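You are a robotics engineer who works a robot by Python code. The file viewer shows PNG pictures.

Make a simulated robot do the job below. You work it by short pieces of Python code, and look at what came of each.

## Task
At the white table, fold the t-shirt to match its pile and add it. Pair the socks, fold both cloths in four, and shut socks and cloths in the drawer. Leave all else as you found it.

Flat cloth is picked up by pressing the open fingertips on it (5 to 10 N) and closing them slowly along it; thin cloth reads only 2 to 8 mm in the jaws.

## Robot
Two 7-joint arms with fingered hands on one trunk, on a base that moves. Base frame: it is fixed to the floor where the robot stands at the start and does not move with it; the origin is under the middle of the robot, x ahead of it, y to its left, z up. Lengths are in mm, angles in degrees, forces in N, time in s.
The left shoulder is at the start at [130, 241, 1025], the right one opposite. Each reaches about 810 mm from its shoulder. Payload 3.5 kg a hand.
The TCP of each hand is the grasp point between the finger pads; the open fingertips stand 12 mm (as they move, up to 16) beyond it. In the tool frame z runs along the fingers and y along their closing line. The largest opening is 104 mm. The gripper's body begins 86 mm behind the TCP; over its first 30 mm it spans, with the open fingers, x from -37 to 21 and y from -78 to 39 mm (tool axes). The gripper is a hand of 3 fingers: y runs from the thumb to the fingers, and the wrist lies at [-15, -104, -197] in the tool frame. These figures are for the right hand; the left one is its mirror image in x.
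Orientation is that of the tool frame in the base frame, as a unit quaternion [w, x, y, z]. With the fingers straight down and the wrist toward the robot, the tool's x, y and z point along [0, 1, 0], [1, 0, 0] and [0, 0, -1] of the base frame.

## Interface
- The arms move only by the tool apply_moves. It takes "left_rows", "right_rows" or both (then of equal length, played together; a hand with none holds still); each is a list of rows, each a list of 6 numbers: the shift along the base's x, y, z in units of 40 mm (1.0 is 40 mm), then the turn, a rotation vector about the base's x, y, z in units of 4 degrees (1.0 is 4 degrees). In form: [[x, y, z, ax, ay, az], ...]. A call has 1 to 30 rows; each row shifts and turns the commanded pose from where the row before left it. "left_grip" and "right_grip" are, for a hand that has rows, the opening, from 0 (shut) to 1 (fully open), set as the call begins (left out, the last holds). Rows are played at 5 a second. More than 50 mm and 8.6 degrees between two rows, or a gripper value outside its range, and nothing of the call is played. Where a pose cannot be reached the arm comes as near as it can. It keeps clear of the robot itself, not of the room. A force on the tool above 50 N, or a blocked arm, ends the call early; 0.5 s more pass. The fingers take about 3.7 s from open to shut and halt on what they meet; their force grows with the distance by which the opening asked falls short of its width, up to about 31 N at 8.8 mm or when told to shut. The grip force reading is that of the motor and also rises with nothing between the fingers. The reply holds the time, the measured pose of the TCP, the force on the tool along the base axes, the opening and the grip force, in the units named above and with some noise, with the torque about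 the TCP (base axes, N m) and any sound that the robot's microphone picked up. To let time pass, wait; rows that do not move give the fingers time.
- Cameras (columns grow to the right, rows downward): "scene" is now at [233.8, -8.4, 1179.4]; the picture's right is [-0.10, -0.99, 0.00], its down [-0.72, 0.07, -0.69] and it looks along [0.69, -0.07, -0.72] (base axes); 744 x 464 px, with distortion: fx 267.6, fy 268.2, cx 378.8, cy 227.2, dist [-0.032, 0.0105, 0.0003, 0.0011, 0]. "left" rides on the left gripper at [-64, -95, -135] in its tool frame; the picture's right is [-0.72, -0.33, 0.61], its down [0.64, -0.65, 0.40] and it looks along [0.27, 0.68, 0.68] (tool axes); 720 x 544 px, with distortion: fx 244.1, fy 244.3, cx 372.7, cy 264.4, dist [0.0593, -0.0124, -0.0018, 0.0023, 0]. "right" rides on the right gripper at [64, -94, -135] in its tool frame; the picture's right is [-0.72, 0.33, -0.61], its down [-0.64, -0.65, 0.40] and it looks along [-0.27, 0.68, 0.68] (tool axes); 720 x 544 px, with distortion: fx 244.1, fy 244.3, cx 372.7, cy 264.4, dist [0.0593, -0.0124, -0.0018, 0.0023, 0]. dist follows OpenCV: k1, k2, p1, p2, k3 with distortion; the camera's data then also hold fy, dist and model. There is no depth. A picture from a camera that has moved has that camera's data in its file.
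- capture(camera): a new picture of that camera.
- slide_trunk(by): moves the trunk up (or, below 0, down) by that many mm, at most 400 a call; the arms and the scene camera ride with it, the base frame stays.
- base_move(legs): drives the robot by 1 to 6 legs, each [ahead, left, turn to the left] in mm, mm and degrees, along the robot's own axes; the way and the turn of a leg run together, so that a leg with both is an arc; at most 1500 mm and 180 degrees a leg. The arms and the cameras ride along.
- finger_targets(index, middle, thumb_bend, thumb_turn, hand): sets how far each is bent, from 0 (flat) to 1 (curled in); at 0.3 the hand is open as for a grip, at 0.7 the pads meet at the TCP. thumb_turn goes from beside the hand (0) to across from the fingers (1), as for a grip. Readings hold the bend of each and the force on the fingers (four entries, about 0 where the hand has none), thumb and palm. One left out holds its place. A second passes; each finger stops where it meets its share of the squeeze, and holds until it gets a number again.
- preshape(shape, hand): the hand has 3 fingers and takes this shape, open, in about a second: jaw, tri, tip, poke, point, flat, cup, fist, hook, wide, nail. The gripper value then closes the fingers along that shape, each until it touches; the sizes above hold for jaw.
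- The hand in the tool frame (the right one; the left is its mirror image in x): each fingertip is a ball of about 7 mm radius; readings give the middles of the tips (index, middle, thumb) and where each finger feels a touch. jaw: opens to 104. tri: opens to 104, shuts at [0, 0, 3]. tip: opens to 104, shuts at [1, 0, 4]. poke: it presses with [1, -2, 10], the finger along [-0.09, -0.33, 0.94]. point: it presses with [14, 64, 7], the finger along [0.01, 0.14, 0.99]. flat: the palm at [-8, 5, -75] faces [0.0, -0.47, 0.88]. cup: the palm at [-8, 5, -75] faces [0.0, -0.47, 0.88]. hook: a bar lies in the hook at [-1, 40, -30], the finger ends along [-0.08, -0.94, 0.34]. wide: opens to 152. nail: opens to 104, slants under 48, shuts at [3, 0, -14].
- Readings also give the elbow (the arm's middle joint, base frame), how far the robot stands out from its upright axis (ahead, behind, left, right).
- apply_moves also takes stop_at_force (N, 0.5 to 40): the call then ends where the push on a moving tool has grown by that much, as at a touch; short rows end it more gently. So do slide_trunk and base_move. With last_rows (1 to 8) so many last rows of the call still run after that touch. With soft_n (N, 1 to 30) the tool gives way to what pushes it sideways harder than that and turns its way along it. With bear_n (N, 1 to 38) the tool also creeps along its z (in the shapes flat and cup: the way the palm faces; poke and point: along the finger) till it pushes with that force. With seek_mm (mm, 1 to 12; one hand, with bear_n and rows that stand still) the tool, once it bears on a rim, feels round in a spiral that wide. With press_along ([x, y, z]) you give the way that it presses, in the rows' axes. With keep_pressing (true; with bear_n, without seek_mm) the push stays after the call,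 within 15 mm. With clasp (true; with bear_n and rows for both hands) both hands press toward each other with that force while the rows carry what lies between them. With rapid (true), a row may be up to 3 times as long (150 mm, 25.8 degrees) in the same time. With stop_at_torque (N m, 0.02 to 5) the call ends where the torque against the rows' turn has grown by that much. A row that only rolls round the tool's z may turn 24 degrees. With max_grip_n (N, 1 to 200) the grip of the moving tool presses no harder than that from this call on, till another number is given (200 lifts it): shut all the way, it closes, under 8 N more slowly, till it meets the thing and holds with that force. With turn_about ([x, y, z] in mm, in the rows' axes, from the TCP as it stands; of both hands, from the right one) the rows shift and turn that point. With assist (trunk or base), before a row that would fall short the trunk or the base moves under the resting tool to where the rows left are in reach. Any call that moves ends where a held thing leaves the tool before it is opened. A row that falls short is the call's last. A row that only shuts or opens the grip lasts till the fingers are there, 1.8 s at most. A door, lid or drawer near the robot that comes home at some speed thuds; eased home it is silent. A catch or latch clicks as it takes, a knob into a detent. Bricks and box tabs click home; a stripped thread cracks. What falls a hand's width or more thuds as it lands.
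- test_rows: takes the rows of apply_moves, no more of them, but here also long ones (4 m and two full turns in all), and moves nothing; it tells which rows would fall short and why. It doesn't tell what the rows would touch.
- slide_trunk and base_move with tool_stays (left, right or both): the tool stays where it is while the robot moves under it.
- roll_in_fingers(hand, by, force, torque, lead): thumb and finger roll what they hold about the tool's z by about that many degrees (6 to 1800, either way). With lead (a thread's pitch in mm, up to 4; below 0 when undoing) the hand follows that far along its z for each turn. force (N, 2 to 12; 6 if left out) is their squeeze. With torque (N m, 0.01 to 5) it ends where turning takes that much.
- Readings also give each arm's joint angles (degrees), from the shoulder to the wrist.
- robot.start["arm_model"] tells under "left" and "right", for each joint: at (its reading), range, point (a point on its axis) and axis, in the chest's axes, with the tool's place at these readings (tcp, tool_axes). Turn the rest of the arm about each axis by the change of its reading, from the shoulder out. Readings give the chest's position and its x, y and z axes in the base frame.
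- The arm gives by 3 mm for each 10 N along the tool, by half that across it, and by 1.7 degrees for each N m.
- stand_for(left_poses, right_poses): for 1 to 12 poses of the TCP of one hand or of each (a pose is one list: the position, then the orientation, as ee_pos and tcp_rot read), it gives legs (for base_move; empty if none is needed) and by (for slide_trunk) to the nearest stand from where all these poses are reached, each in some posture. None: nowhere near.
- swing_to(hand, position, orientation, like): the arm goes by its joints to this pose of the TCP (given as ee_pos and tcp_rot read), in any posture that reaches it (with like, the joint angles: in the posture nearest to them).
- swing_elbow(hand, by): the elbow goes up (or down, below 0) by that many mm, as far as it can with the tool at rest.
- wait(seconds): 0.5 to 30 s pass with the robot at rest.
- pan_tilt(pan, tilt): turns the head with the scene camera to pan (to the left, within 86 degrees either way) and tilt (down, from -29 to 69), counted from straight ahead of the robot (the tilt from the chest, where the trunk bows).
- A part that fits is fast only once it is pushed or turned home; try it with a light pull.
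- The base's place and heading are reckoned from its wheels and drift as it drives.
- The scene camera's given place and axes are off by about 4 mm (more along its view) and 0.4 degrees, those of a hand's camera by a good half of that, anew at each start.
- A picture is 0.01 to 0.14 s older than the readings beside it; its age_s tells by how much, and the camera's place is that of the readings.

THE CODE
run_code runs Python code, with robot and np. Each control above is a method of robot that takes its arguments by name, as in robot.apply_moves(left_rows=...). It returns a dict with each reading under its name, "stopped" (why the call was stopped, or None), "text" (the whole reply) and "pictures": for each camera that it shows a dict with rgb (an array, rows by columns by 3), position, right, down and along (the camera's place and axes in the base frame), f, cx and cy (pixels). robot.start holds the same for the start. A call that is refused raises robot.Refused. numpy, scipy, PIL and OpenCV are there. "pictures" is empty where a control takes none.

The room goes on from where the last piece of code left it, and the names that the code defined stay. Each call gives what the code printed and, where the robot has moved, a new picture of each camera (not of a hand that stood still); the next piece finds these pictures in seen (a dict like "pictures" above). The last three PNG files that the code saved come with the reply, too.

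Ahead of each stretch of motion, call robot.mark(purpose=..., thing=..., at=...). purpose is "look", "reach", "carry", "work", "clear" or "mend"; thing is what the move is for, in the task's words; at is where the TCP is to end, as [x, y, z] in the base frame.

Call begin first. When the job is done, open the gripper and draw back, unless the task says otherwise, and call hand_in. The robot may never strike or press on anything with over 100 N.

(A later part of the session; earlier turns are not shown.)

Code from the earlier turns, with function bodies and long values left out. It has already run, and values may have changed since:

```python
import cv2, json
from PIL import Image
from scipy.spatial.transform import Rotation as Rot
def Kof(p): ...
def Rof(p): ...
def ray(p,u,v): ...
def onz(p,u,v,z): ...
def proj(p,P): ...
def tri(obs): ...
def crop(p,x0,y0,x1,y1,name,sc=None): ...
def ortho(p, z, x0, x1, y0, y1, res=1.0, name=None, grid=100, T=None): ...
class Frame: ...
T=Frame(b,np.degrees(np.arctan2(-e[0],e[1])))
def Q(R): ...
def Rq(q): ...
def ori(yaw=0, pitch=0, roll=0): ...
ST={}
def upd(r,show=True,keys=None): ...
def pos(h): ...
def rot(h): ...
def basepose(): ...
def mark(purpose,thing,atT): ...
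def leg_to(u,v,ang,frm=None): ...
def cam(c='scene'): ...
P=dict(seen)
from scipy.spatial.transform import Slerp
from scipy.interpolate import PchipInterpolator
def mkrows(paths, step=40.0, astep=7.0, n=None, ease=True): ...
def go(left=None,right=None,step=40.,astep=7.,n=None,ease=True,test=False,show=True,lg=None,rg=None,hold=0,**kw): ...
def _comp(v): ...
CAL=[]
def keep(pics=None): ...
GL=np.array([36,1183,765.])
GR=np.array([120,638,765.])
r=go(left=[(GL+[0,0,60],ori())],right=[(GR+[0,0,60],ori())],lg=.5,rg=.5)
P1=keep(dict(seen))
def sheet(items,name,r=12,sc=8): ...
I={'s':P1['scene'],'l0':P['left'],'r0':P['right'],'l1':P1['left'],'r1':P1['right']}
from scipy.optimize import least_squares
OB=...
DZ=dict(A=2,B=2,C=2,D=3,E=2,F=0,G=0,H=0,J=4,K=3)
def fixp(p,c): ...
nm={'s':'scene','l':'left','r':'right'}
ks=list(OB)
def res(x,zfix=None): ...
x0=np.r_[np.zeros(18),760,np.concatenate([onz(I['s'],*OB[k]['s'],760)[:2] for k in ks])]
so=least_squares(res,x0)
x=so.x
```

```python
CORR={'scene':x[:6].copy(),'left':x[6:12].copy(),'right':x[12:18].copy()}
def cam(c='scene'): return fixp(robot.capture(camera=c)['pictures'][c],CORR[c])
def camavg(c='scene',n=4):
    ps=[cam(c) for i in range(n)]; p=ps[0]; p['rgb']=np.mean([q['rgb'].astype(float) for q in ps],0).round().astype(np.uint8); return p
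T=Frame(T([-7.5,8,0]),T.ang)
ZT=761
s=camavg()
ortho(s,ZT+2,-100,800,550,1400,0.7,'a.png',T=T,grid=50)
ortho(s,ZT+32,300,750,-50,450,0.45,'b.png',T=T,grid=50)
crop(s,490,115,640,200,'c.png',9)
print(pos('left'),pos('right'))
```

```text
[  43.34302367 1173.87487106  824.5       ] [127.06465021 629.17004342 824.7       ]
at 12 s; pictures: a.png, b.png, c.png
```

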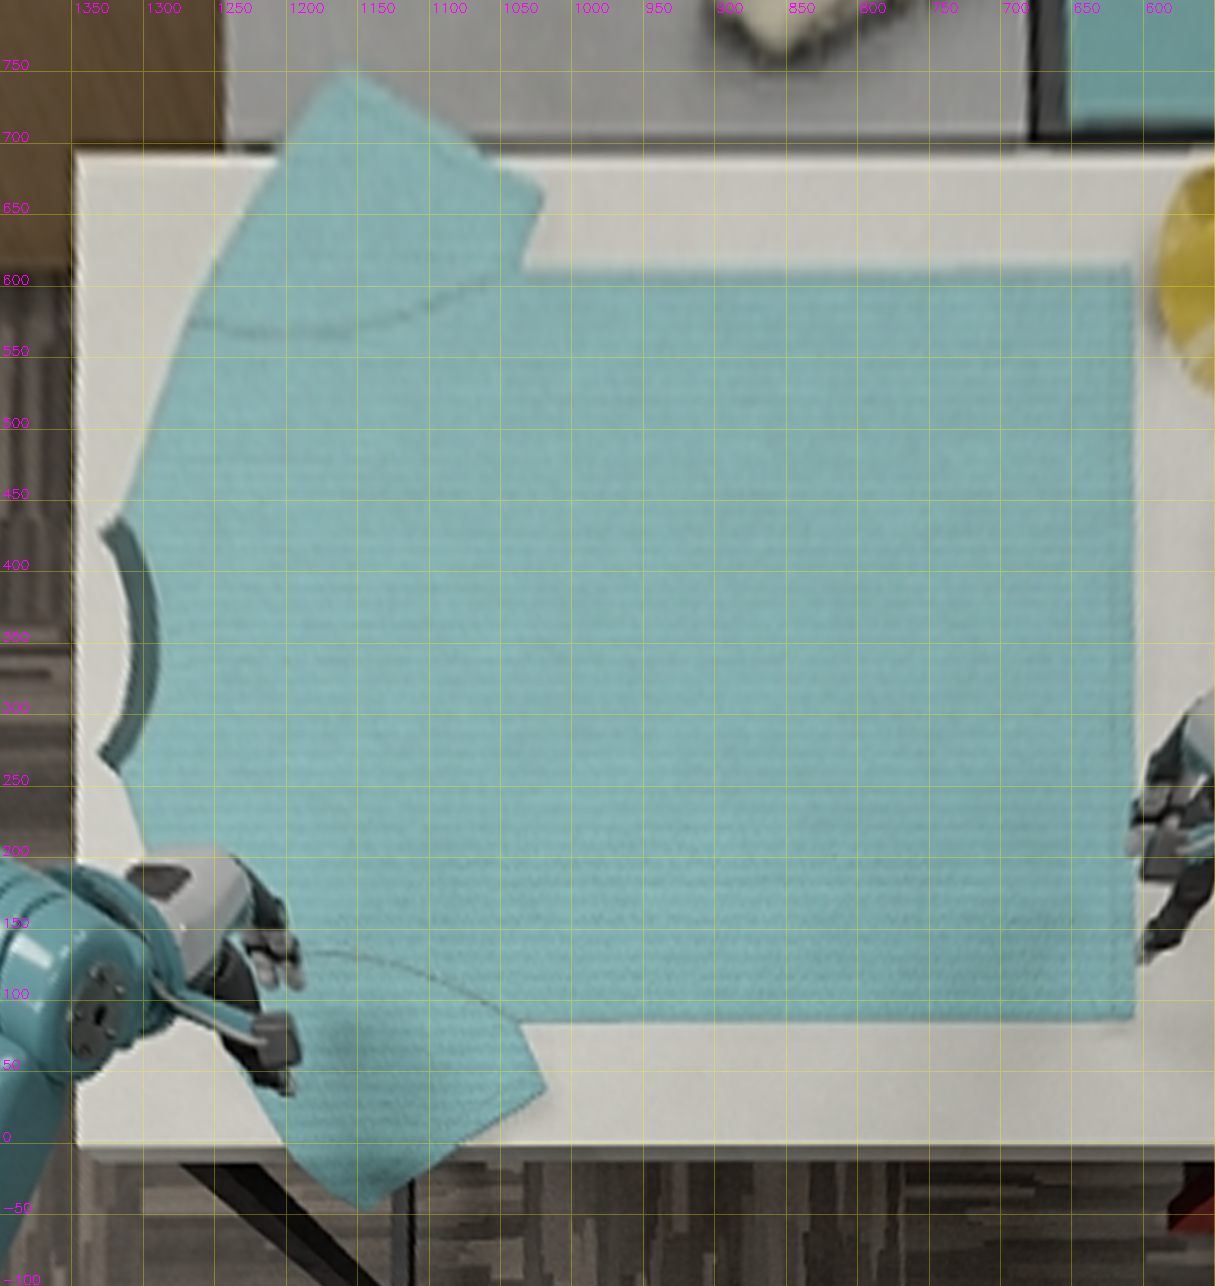

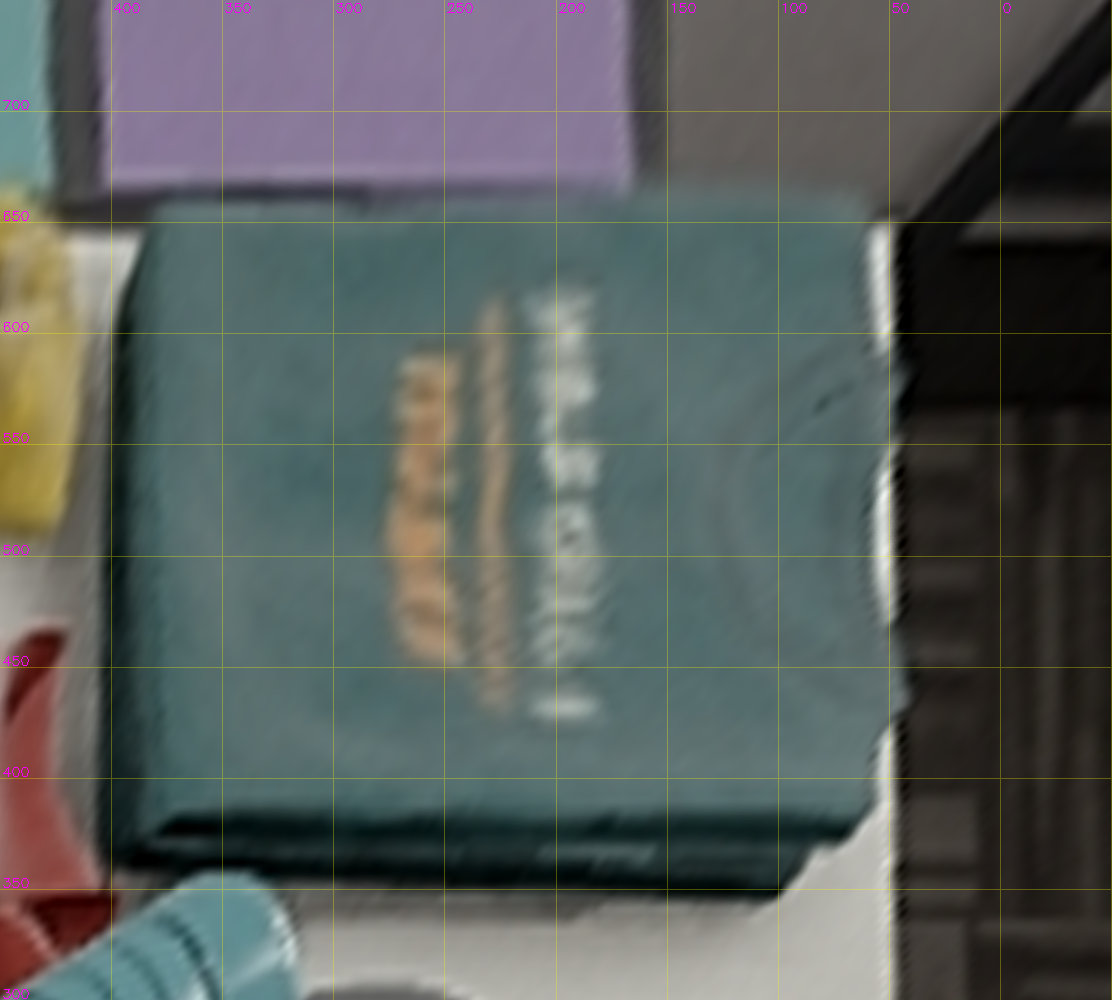

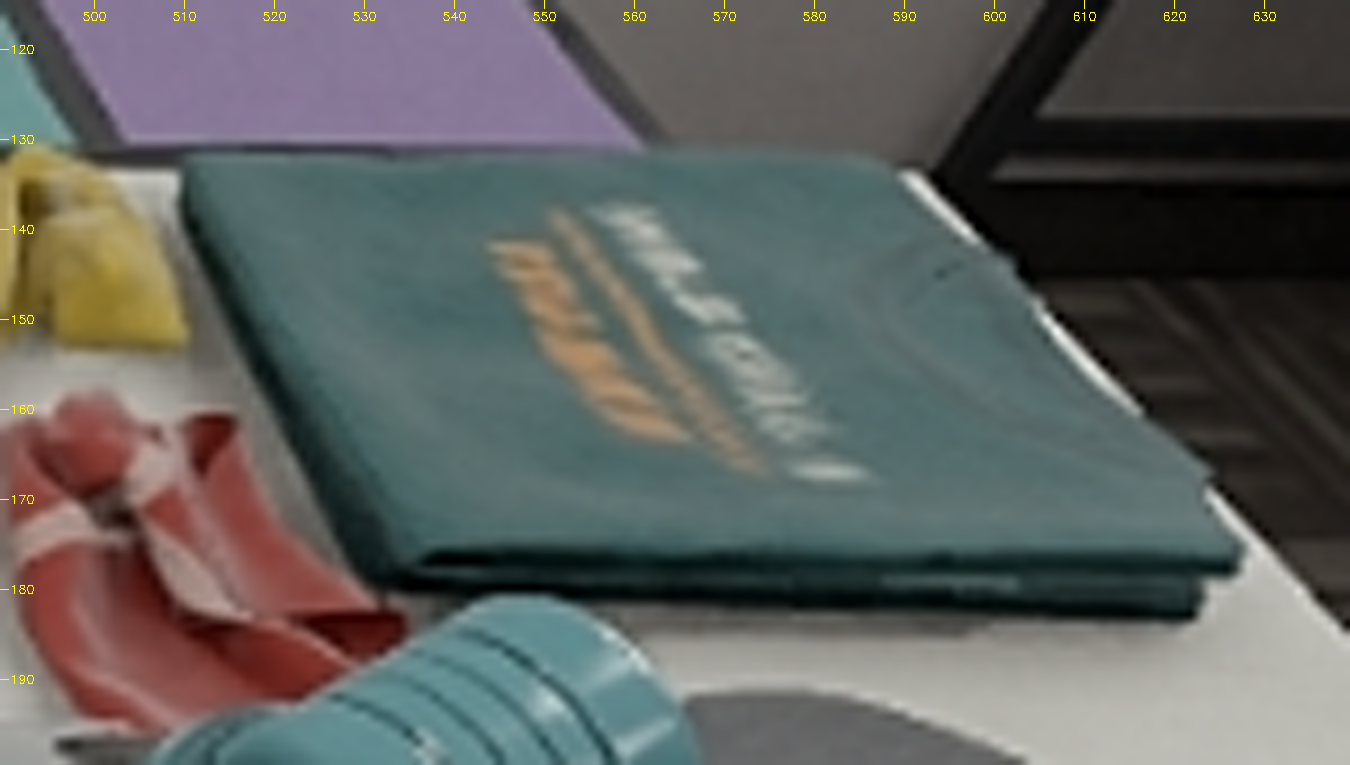

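```python
Z6=[0.]*6
mark('reach','t-shirt',[127,631,772])
go(left=[([43,1172,779],ori())],right=[([127,632,779],ori())],step=25,show=False)
r=upd(robot.apply_moves(left_rows=[Z6]*4,right_rows=[Z6]*4,bear_n=7))
print(r['left_finger forces'],r['right_finger forces'])
```

```text
t 14.2 stopped: None
  left T [  43.6 1172.2  773.2] F [-0.9, 0.6, 6.5] gap 51.5 gf 0.0 elb [-315. 1306.  985.] q [21.3, 33.7, -30.7, 95.3, 17.1, -58.7, 33.1]
  right T [128.  631.8 773.2] F [-0.7, 0.1, 5.0] gap 51.8 gf 0.1 elb [-242.  535. 1014.] q [39.0, 29.8, -39.1, 71.4, 25.4, -50.7, 27.7]
  > left_mean force: [-0.46, 0.44, 2.07]
  > right_mean force: [-0.37, 0.17, 1.68]
  > left joints allow a turn about the tool's z of: [110.0, -130.0]
  > right joints allow a turn about the tool's z of: [80.0, -60.0]
[0.0, 0.0, 0.0, 0.0, 0.0, 0.1] [0.1, 0.0, 0.0, 0.1, 0.0, 0.0]
at 14 s; pictures: scene, right, left
```

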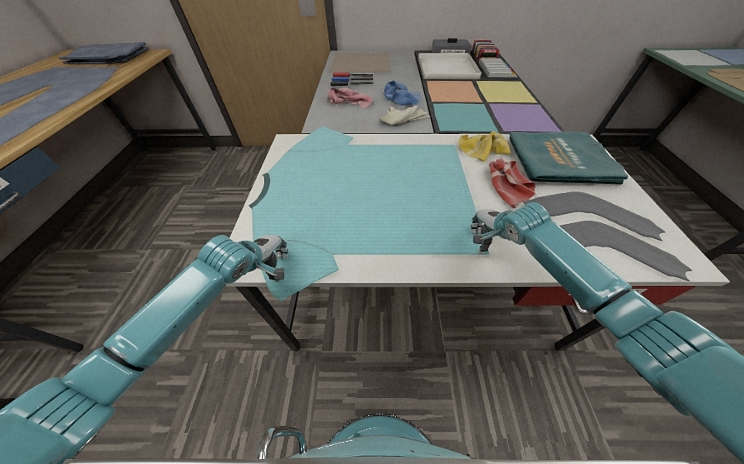

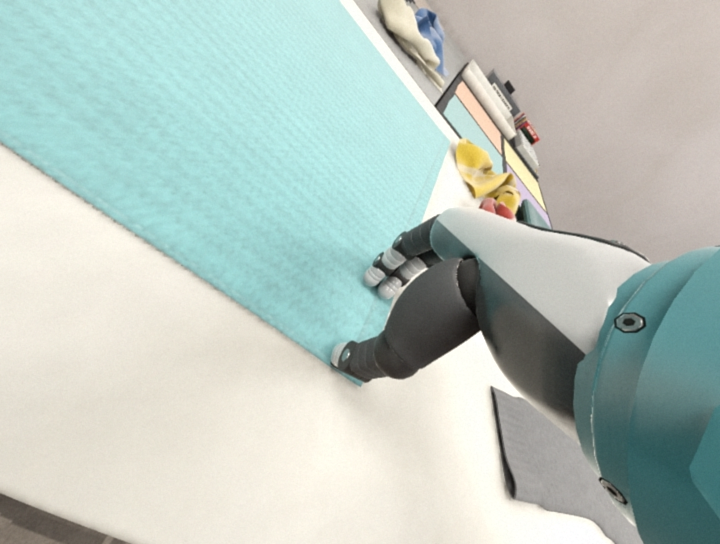

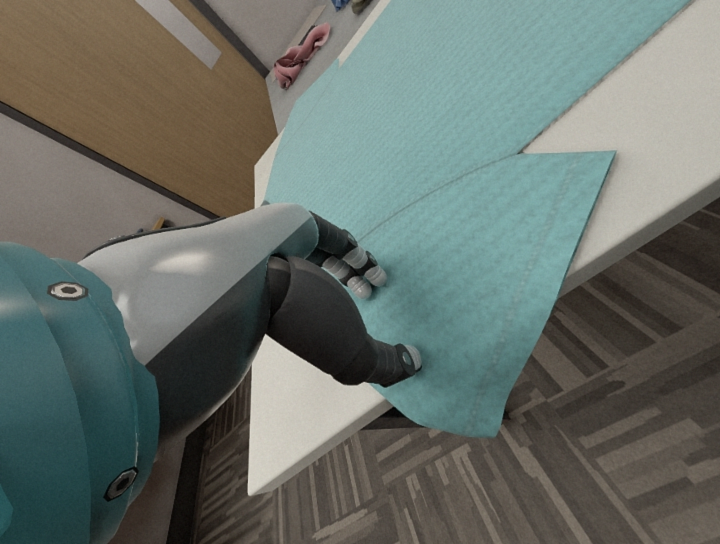

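```python
mark('work','t-shirt',[127,631,772])
r=upd(robot.apply_moves(left_rows=[Z6]*11,right_rows=[Z6]*11,bear_n=7,left_grip=0,right_grip=0))
print(r['left_finger forces'],r['right_finger forces'],r['left_fingertips'],r['right_fingertips'])
def hands(name='h.png',cs=('left','right'),sc=3):
    ims=[cv2.resize(cam(c)['rgb'][170:430,240:490],None,fx=sc,fy=sc,interpolation=cv2.INTER_CUBIC) for c in cs]
    Image.fromarray(np.hstack(ims)).save(name)
hands()
```

```text
t 17.0 stopped: None
  left T [  44.  1171.4  773.6] F [-0.4, -0.8, 5.2] gap 0.0 gf 30.5 elb [-314. 1306.  985.] q [21.5, 33.6, -30.7, 95.3, 17.2, -58.9, 33.1]
  right T [128.  632.5 774. ] F [-0.9, 0.1, 6.9] gap 0.0 gf 31.7 elb [-242.  535. 1013.] q [39.1, 29.9, -39.1, 71.6, 25.6, -50.9, 27.7]
  > left_mean force: [0.38, 0.42, 7.09]
  > right_mean force: [-0.15, 0.91, 7.22]
  > left joints allow a turn about the tool's z of: [110.0, -140.0]
  > right joints allow a turn about the tool's z of: [80.0, -60.0]
[0.0, 0.0, 0.0, 0.0, 0.0, 0.0] [0.0, 0.0, 0.0, 0.0, 0.1, 0.1] [[-6.8, 1.5, 3.6], [11.2, 0.8, 3.4], [0.8, -10.7, 3.9]] [[6.6, 2.1, 3.3], [-10.0, 2.9, 4.3], [0.1, -12.5, 3.4]]
at 17 s; pictures: scene, right, left, h.png
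```

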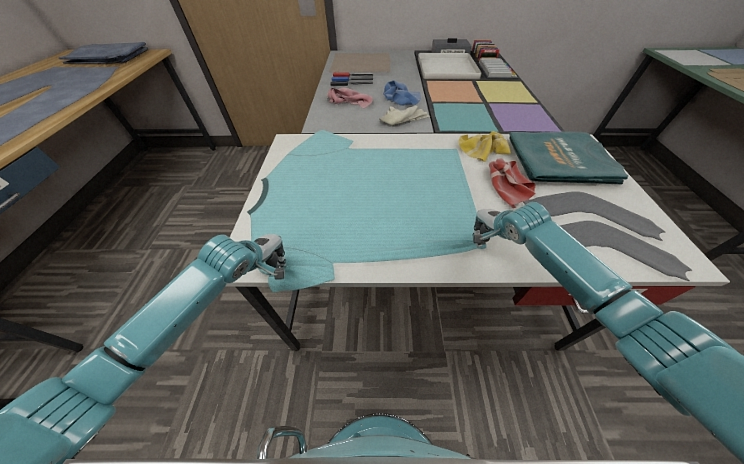

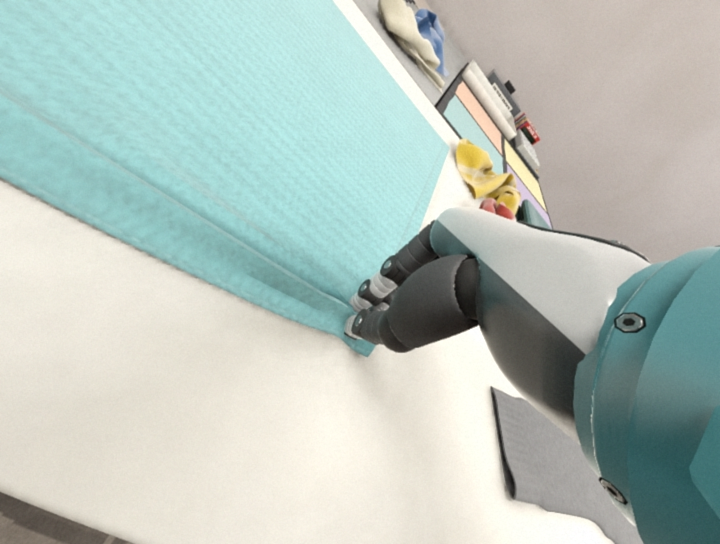

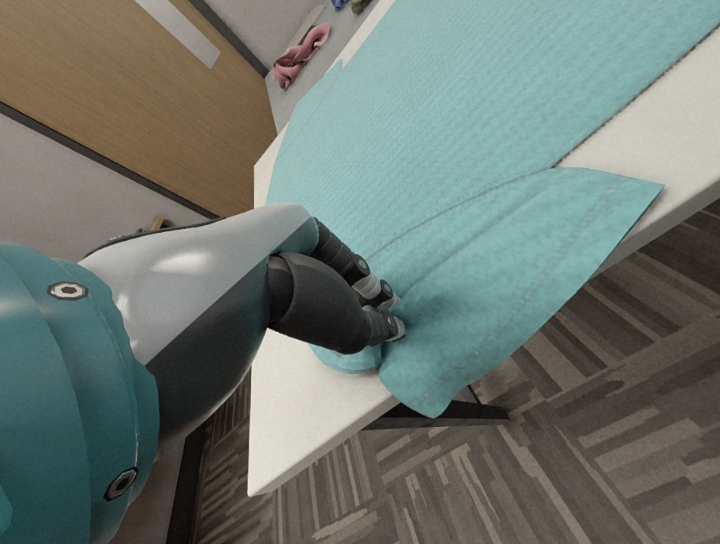

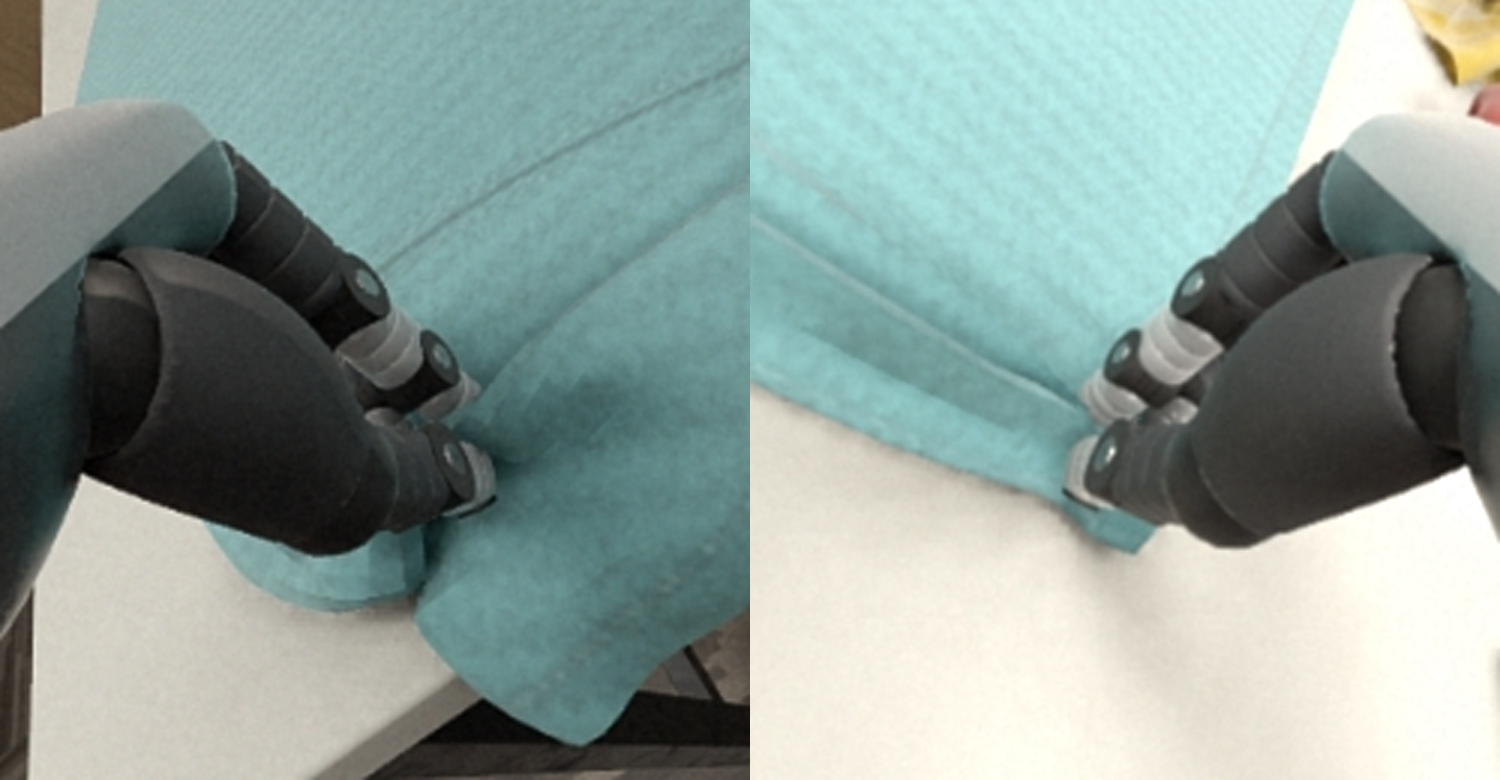

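```python
pl,pr=pos('left'),pos('right')
mark('work','t-shirt',pr+[-150,0,35])
L_=[(pl+[-15,0,25],None),(pl+[-150,0,40],None)]; R_=[(pr+[-15,0,25],None),(pr+[-150,0,35],None)]
go(left=L_,right=R_,test=True)
r=go(left=L_,right=R_,step=20)
s=camavg(); ortho(s,ZT+2,-200,700,500,1400,0.8,'a.png',T=T,grid=50); hands()
```

```text
TEST 5 every row is in reach
left fingertips at the last pose, as now bent (base frame): [[194.0, 581.0, 806.0], [187.0, 596.0, 806.0], [179.0, 584.0, 806.0]]
right fingertips at the last pose, as now bent (base frame): [[435.0, 106.0, 801.0], [442.0, 90.0, 801.0], [423.0, 96.0, 801.0]]
t 19.8 stopped: None
  left T [-106.1 1172.   810.1] F [0.2, 0.1, -0.3] gap 0.0 gf 30.4 elb [-430. 1363. 1014.] q [-7.1, 46.7, -22.4, 130.0, 8.6, -66.0, 46.4]
  right T [-22.7 632.2 805.1] F [0.5, 1.1, 0.3] gap 0.0 gf 31.5 elb [-356.  455. 1022.] q [13.6, 48.3, -33.1, 114.3, 17.8, -62.2, 46.2]
  > left joints allow a turn about the tool's z of: [240.0, -90.0]
  > right joints allow a turn about the tool's z of: [110.0, -210.0]
at 21 s; pictures: scene, right, left, a.png, h.png
```

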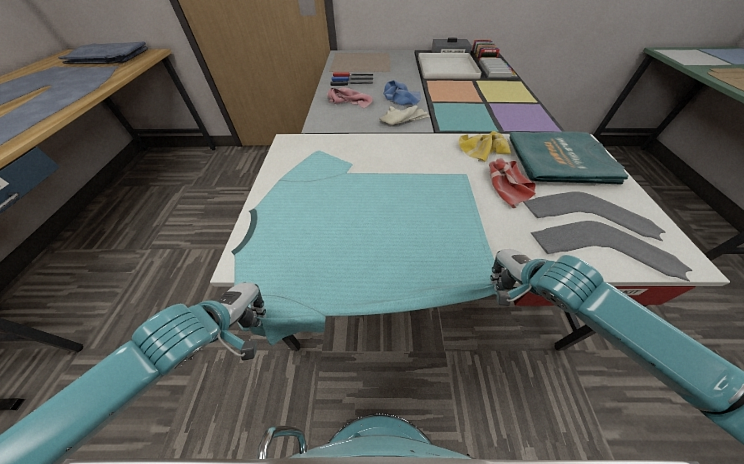

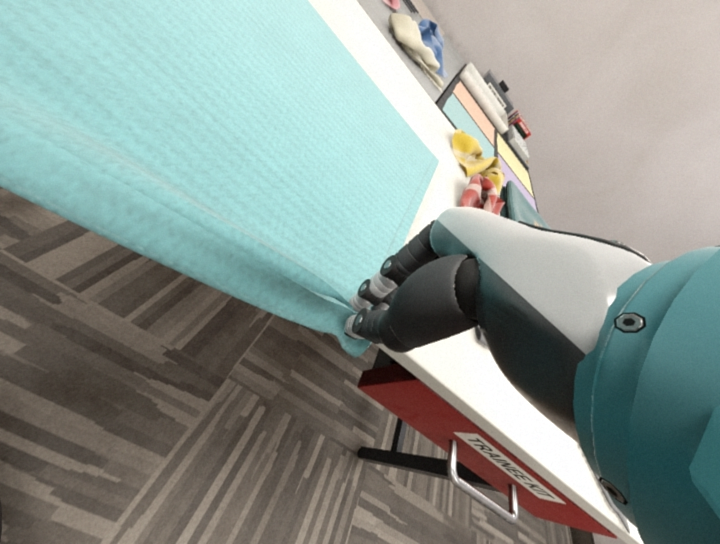

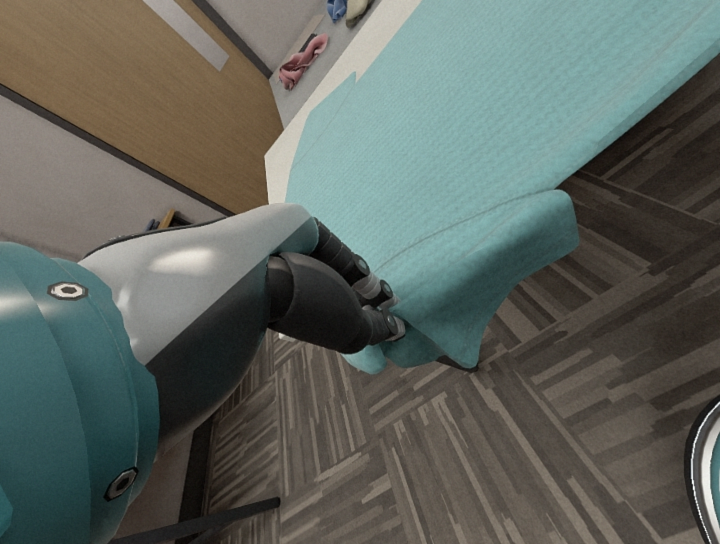

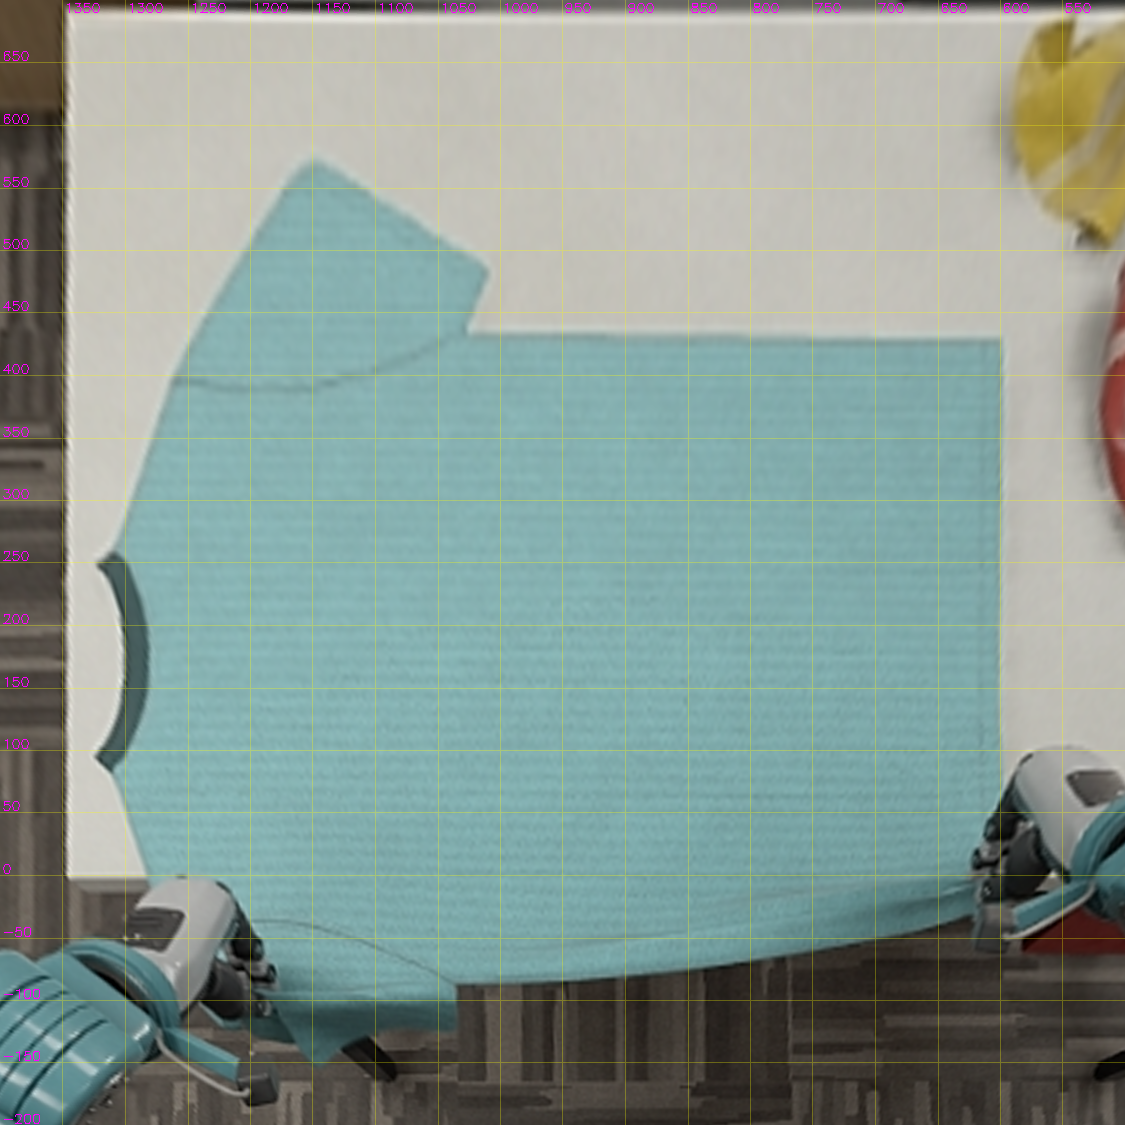

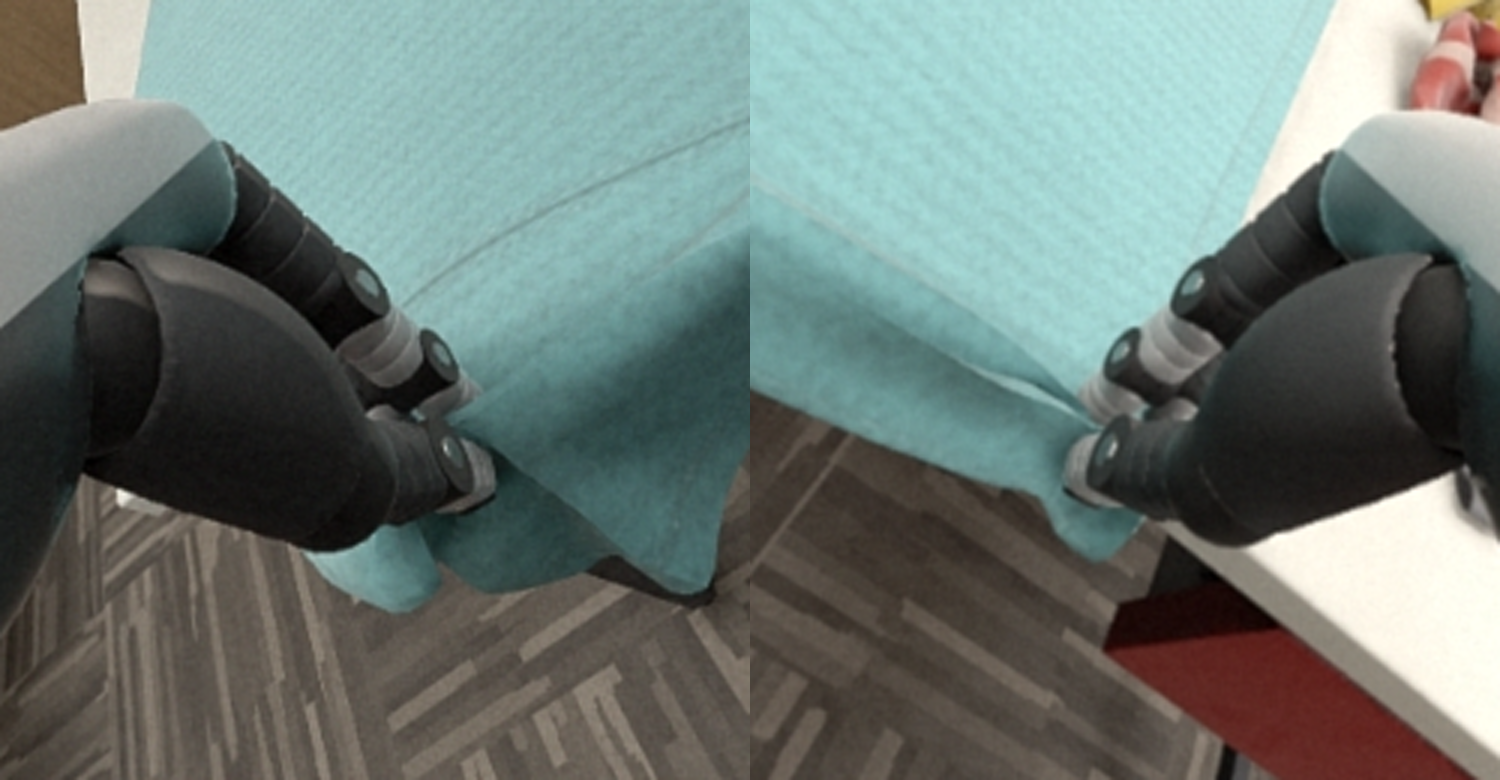

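```python
def tipw(u,v,h,R,z0=762):
    # waypoint that puts the closed fingertips' end at (u,v,z0+h)
    return (np.array([u,v,z0+h])-R@np.array([0,0,11.]),R)
L_=[tipw(-40,1172,90,ori(0,-3)),tipw(33,1172,125,ori(0,-6)),tipw(112,1172,85,ori(0,-10)),tipw(163,1172,16,ori(0,-12))]
R_=[tipw(0,632,44,ori(0,-6)),tipw(27,632,52,ori(0,-13)),tipw(55,632,40,ori(0,-20)),tipw(72,632,14,ori(0,-25))]
mark('work','t-shirt',R_[-1][0])
go(left=L_,right=R_,test=True)
r=go(left=L_,right=R_,step=25)
s=camavg(); ortho(s,ZT+4,-200,700,500,1400,0.8,'a.png',T=T,grid=50); hands()
```

```text
TEST 11 every row is in reach
left fingertips at the last pose, as now bent (base frame): [[452.0, 665.0, 784.0], [446.0, 680.0, 785.0], [436.0, 667.0, 787.0]]
right fingertips at the last pose, as now bent (base frame): [[528.0, 136.0, 781.0], [534.0, 120.0, 780.0], [518.0, 125.0, 787.0]]
t 25.0 stopped: None
  left T [ 164.9 1171.9  788.5] F [-1.2, 0.3, 0.4] gap 0.0 gf 30.9 elb [-169. 1217. 1053.] q [54.9, 15.8, -33.4, 43.6, 29.6, -60.2, 11.6]
  right T [ 76.5 632.  785.8] F [0.6, 1.4, 0.7] gap 0.0 gf 30.7 elb [-204.  550. 1038.] q [48.3, 27.0, -40.3, 63.5, 39.7, -76.7, 18.9]
  > left joints allow a turn about the tool's z of: [20.0, -40.0]
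  > right joints allow a turn about the tool's z of: [70.0, -40.0]
at 26 s; pictures: scene, right, left, a.png, h.png
```

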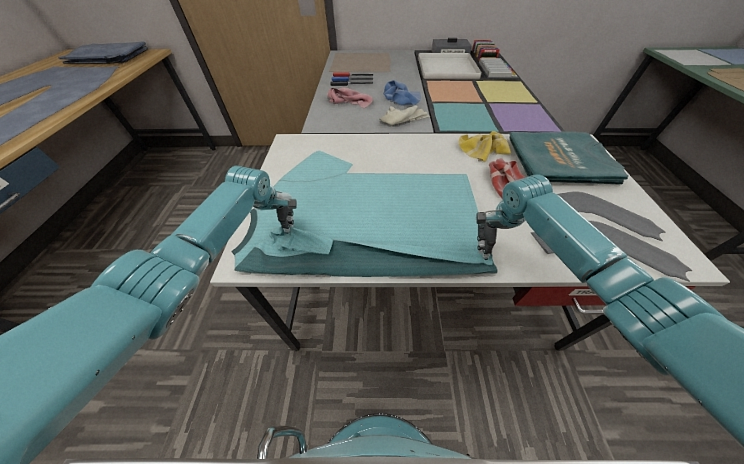

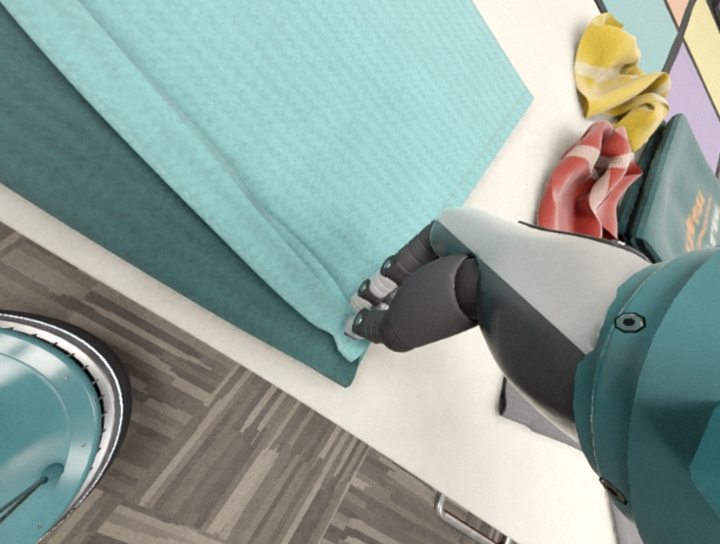

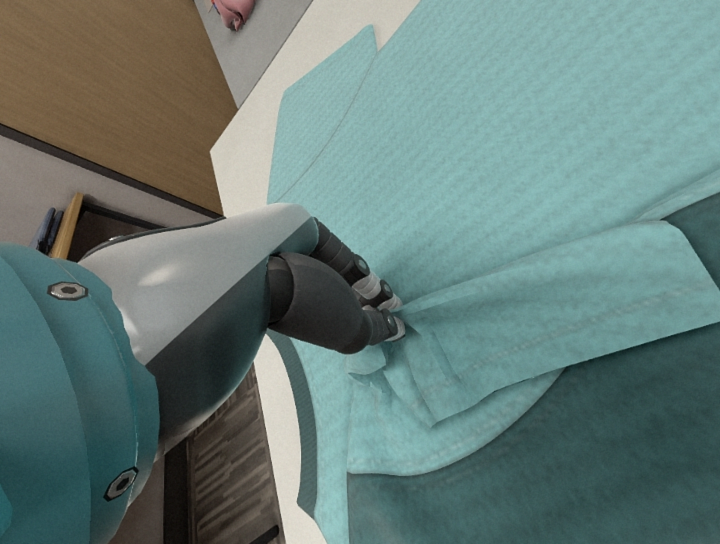

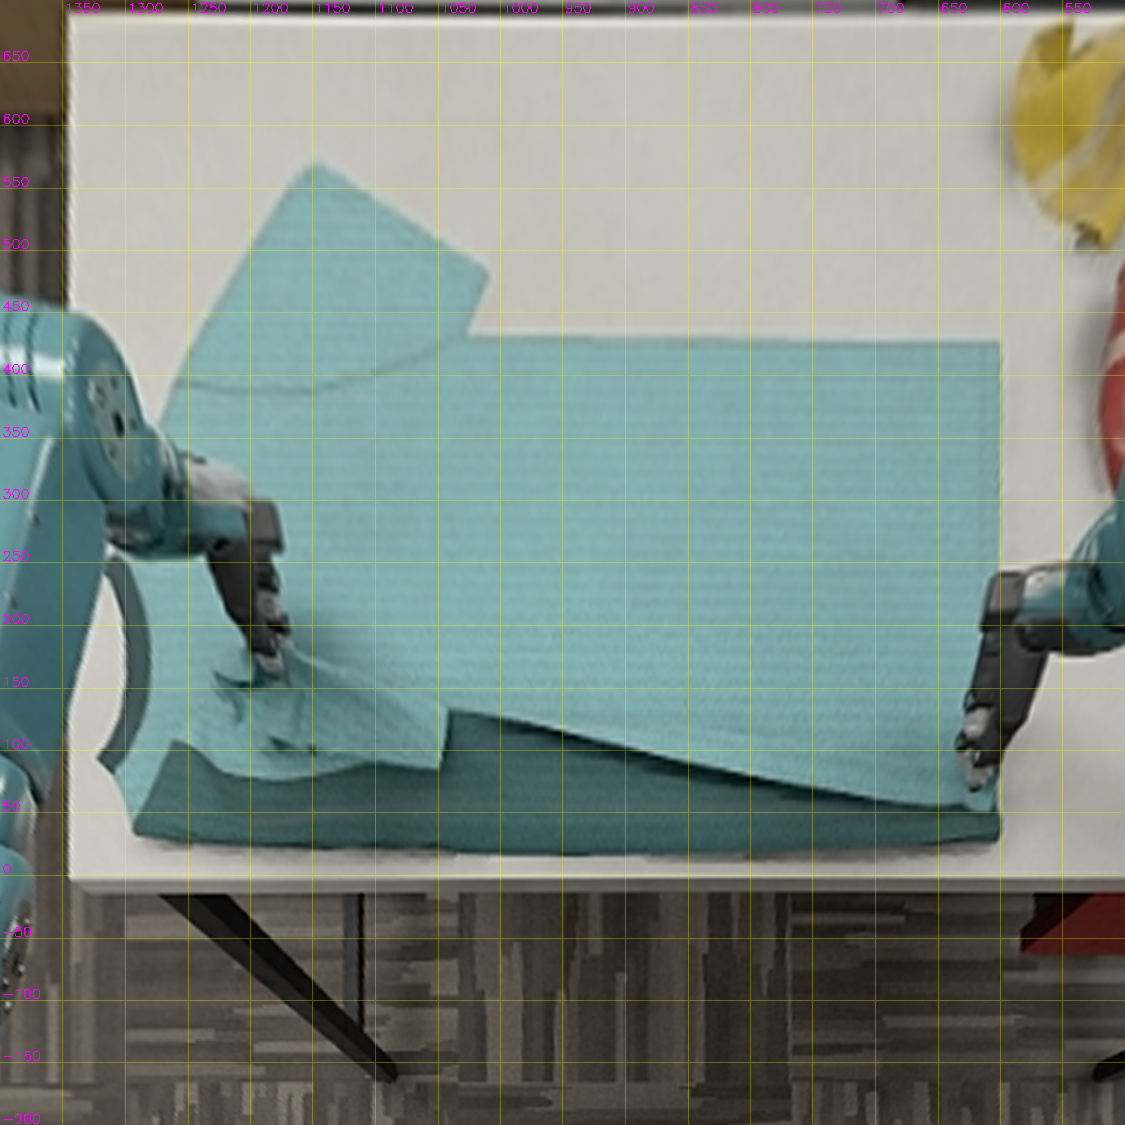

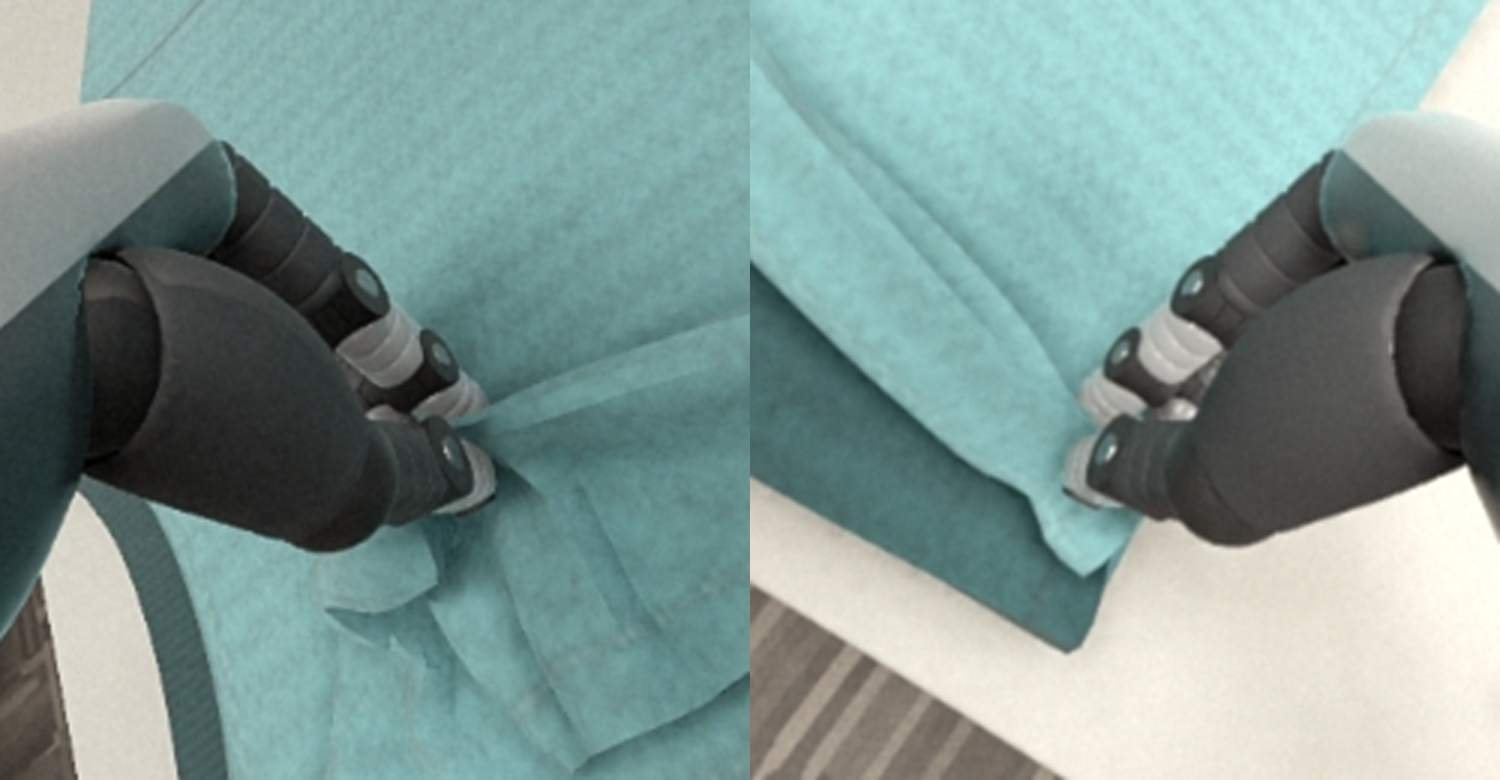

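```python
pl,pr=pos('left'),pos('right')
mark('clear','t-shirt',pr+[50,0,70])
upd(robot.apply_moves(left_rows=[Z6]*3,right_rows=[Z6]*3,left_grip=.3,right_grip=.3),False)
L_=[(pl+[12,0,14],ori(0,-5)),(pl+[25,0,80],ori(0,5))]
R_=[(pr+[45,0,12],ori(0,-15)),(pr+[75,0,75],ori(0,0))]
r=go(left=L_,right=R_,step=25)
s=camavg(); ortho(s,ZT+4,-200,700,500,1400,0.8,'a.png',T=T,grid=50)
```

```text
t 29.5 stopped: None
  left T [ 189.3 1172.5  868.2] F [-0.2, 0.6, 0.0] gap 33.1 gf 0.0 elb [-202. 1257. 1034.] q [47.6, 23.4, -30.7, 70.4, 22.8, -59.7, 20.9]
  right T [152.5 631.7 860.9] F [0.1, 0.7, 0.1] gap 29.2 gf 0.0 elb [-215.  529. 1041.] q [46.8, 31.0, -36.5, 76.9, 30.3, -64.1, 24.6]
  > left joints allow a turn about the tool's z of: [60.0, -80.0]
  > right joints allow a turn about the tool's z of: [90.0, -60.0]
at 29 s; pictures: scene, right, left, a.png
```

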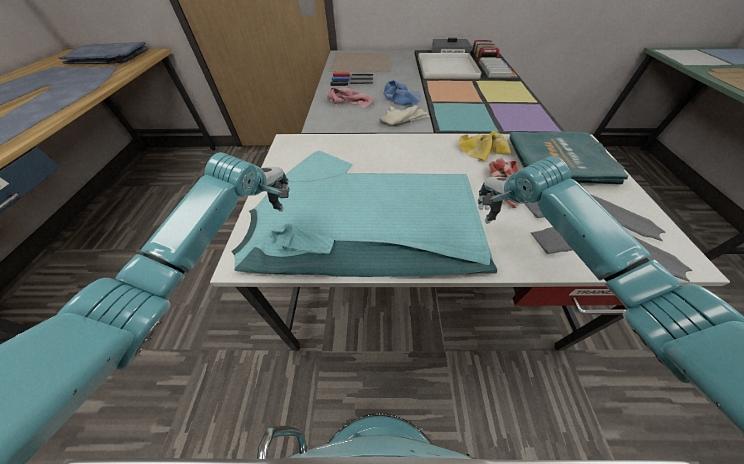

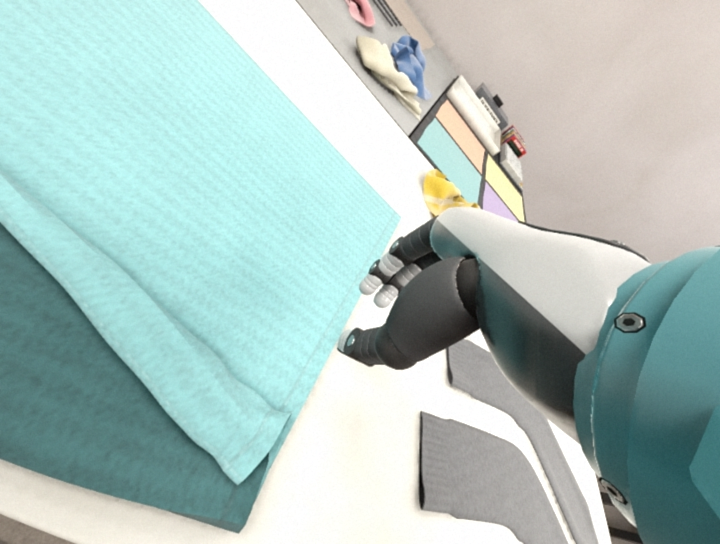

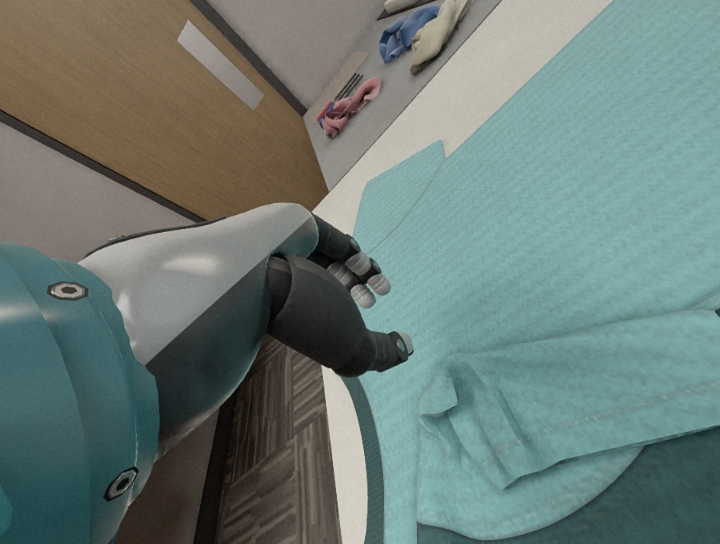

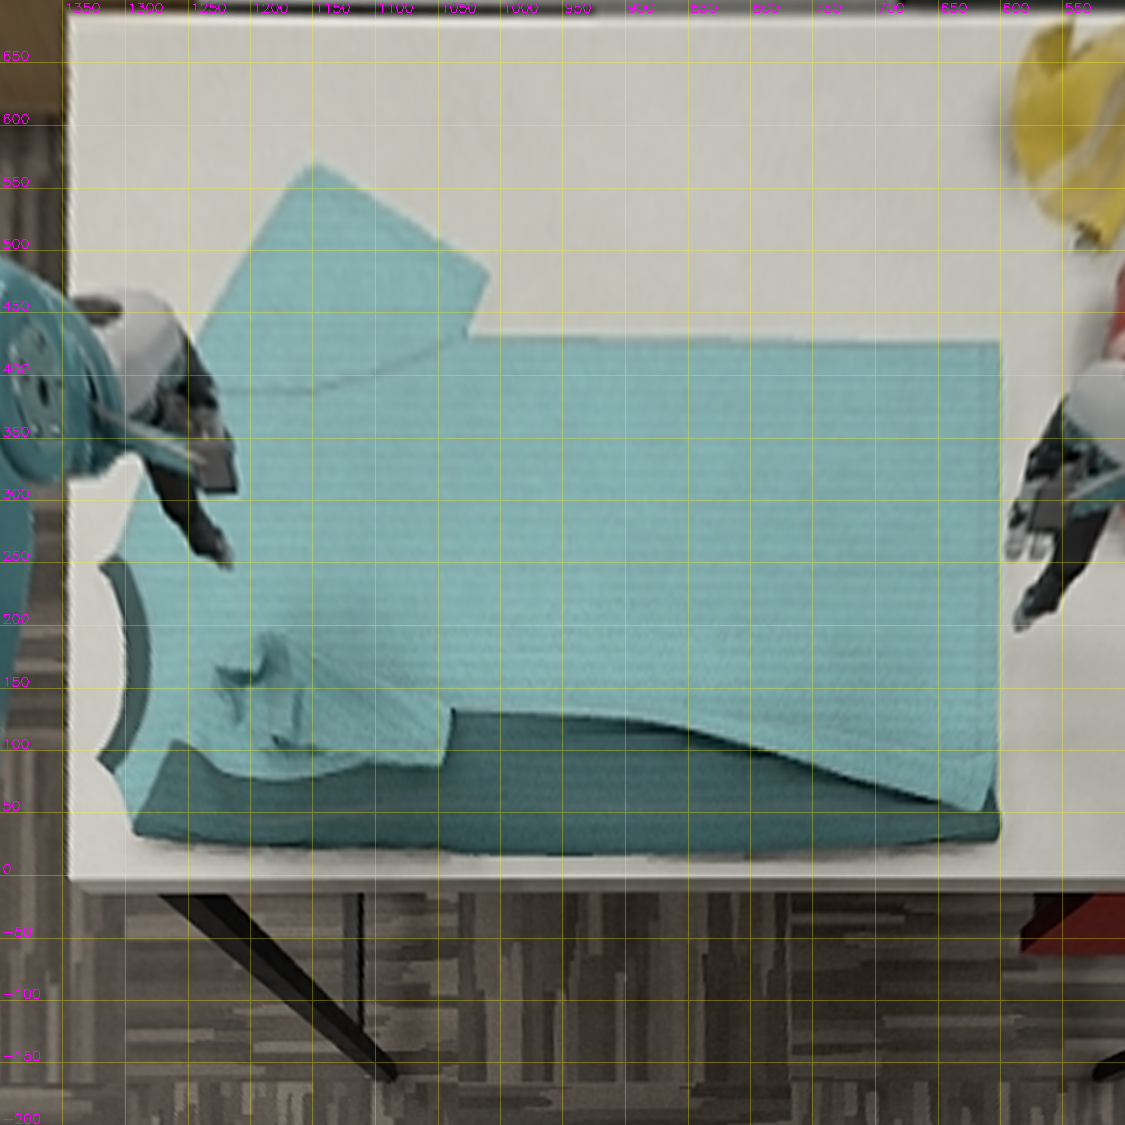

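```python
l=camavg('left'); rr=camavg('right')
crop(l,380,290,720,544,'a.png',4); crop(rr,0,170,340,544,'b.png',3); crop(s,220,200,510,290,'c.png',5)
```

```text
at 29 s; pictures: a.png, b.png, c.png
```

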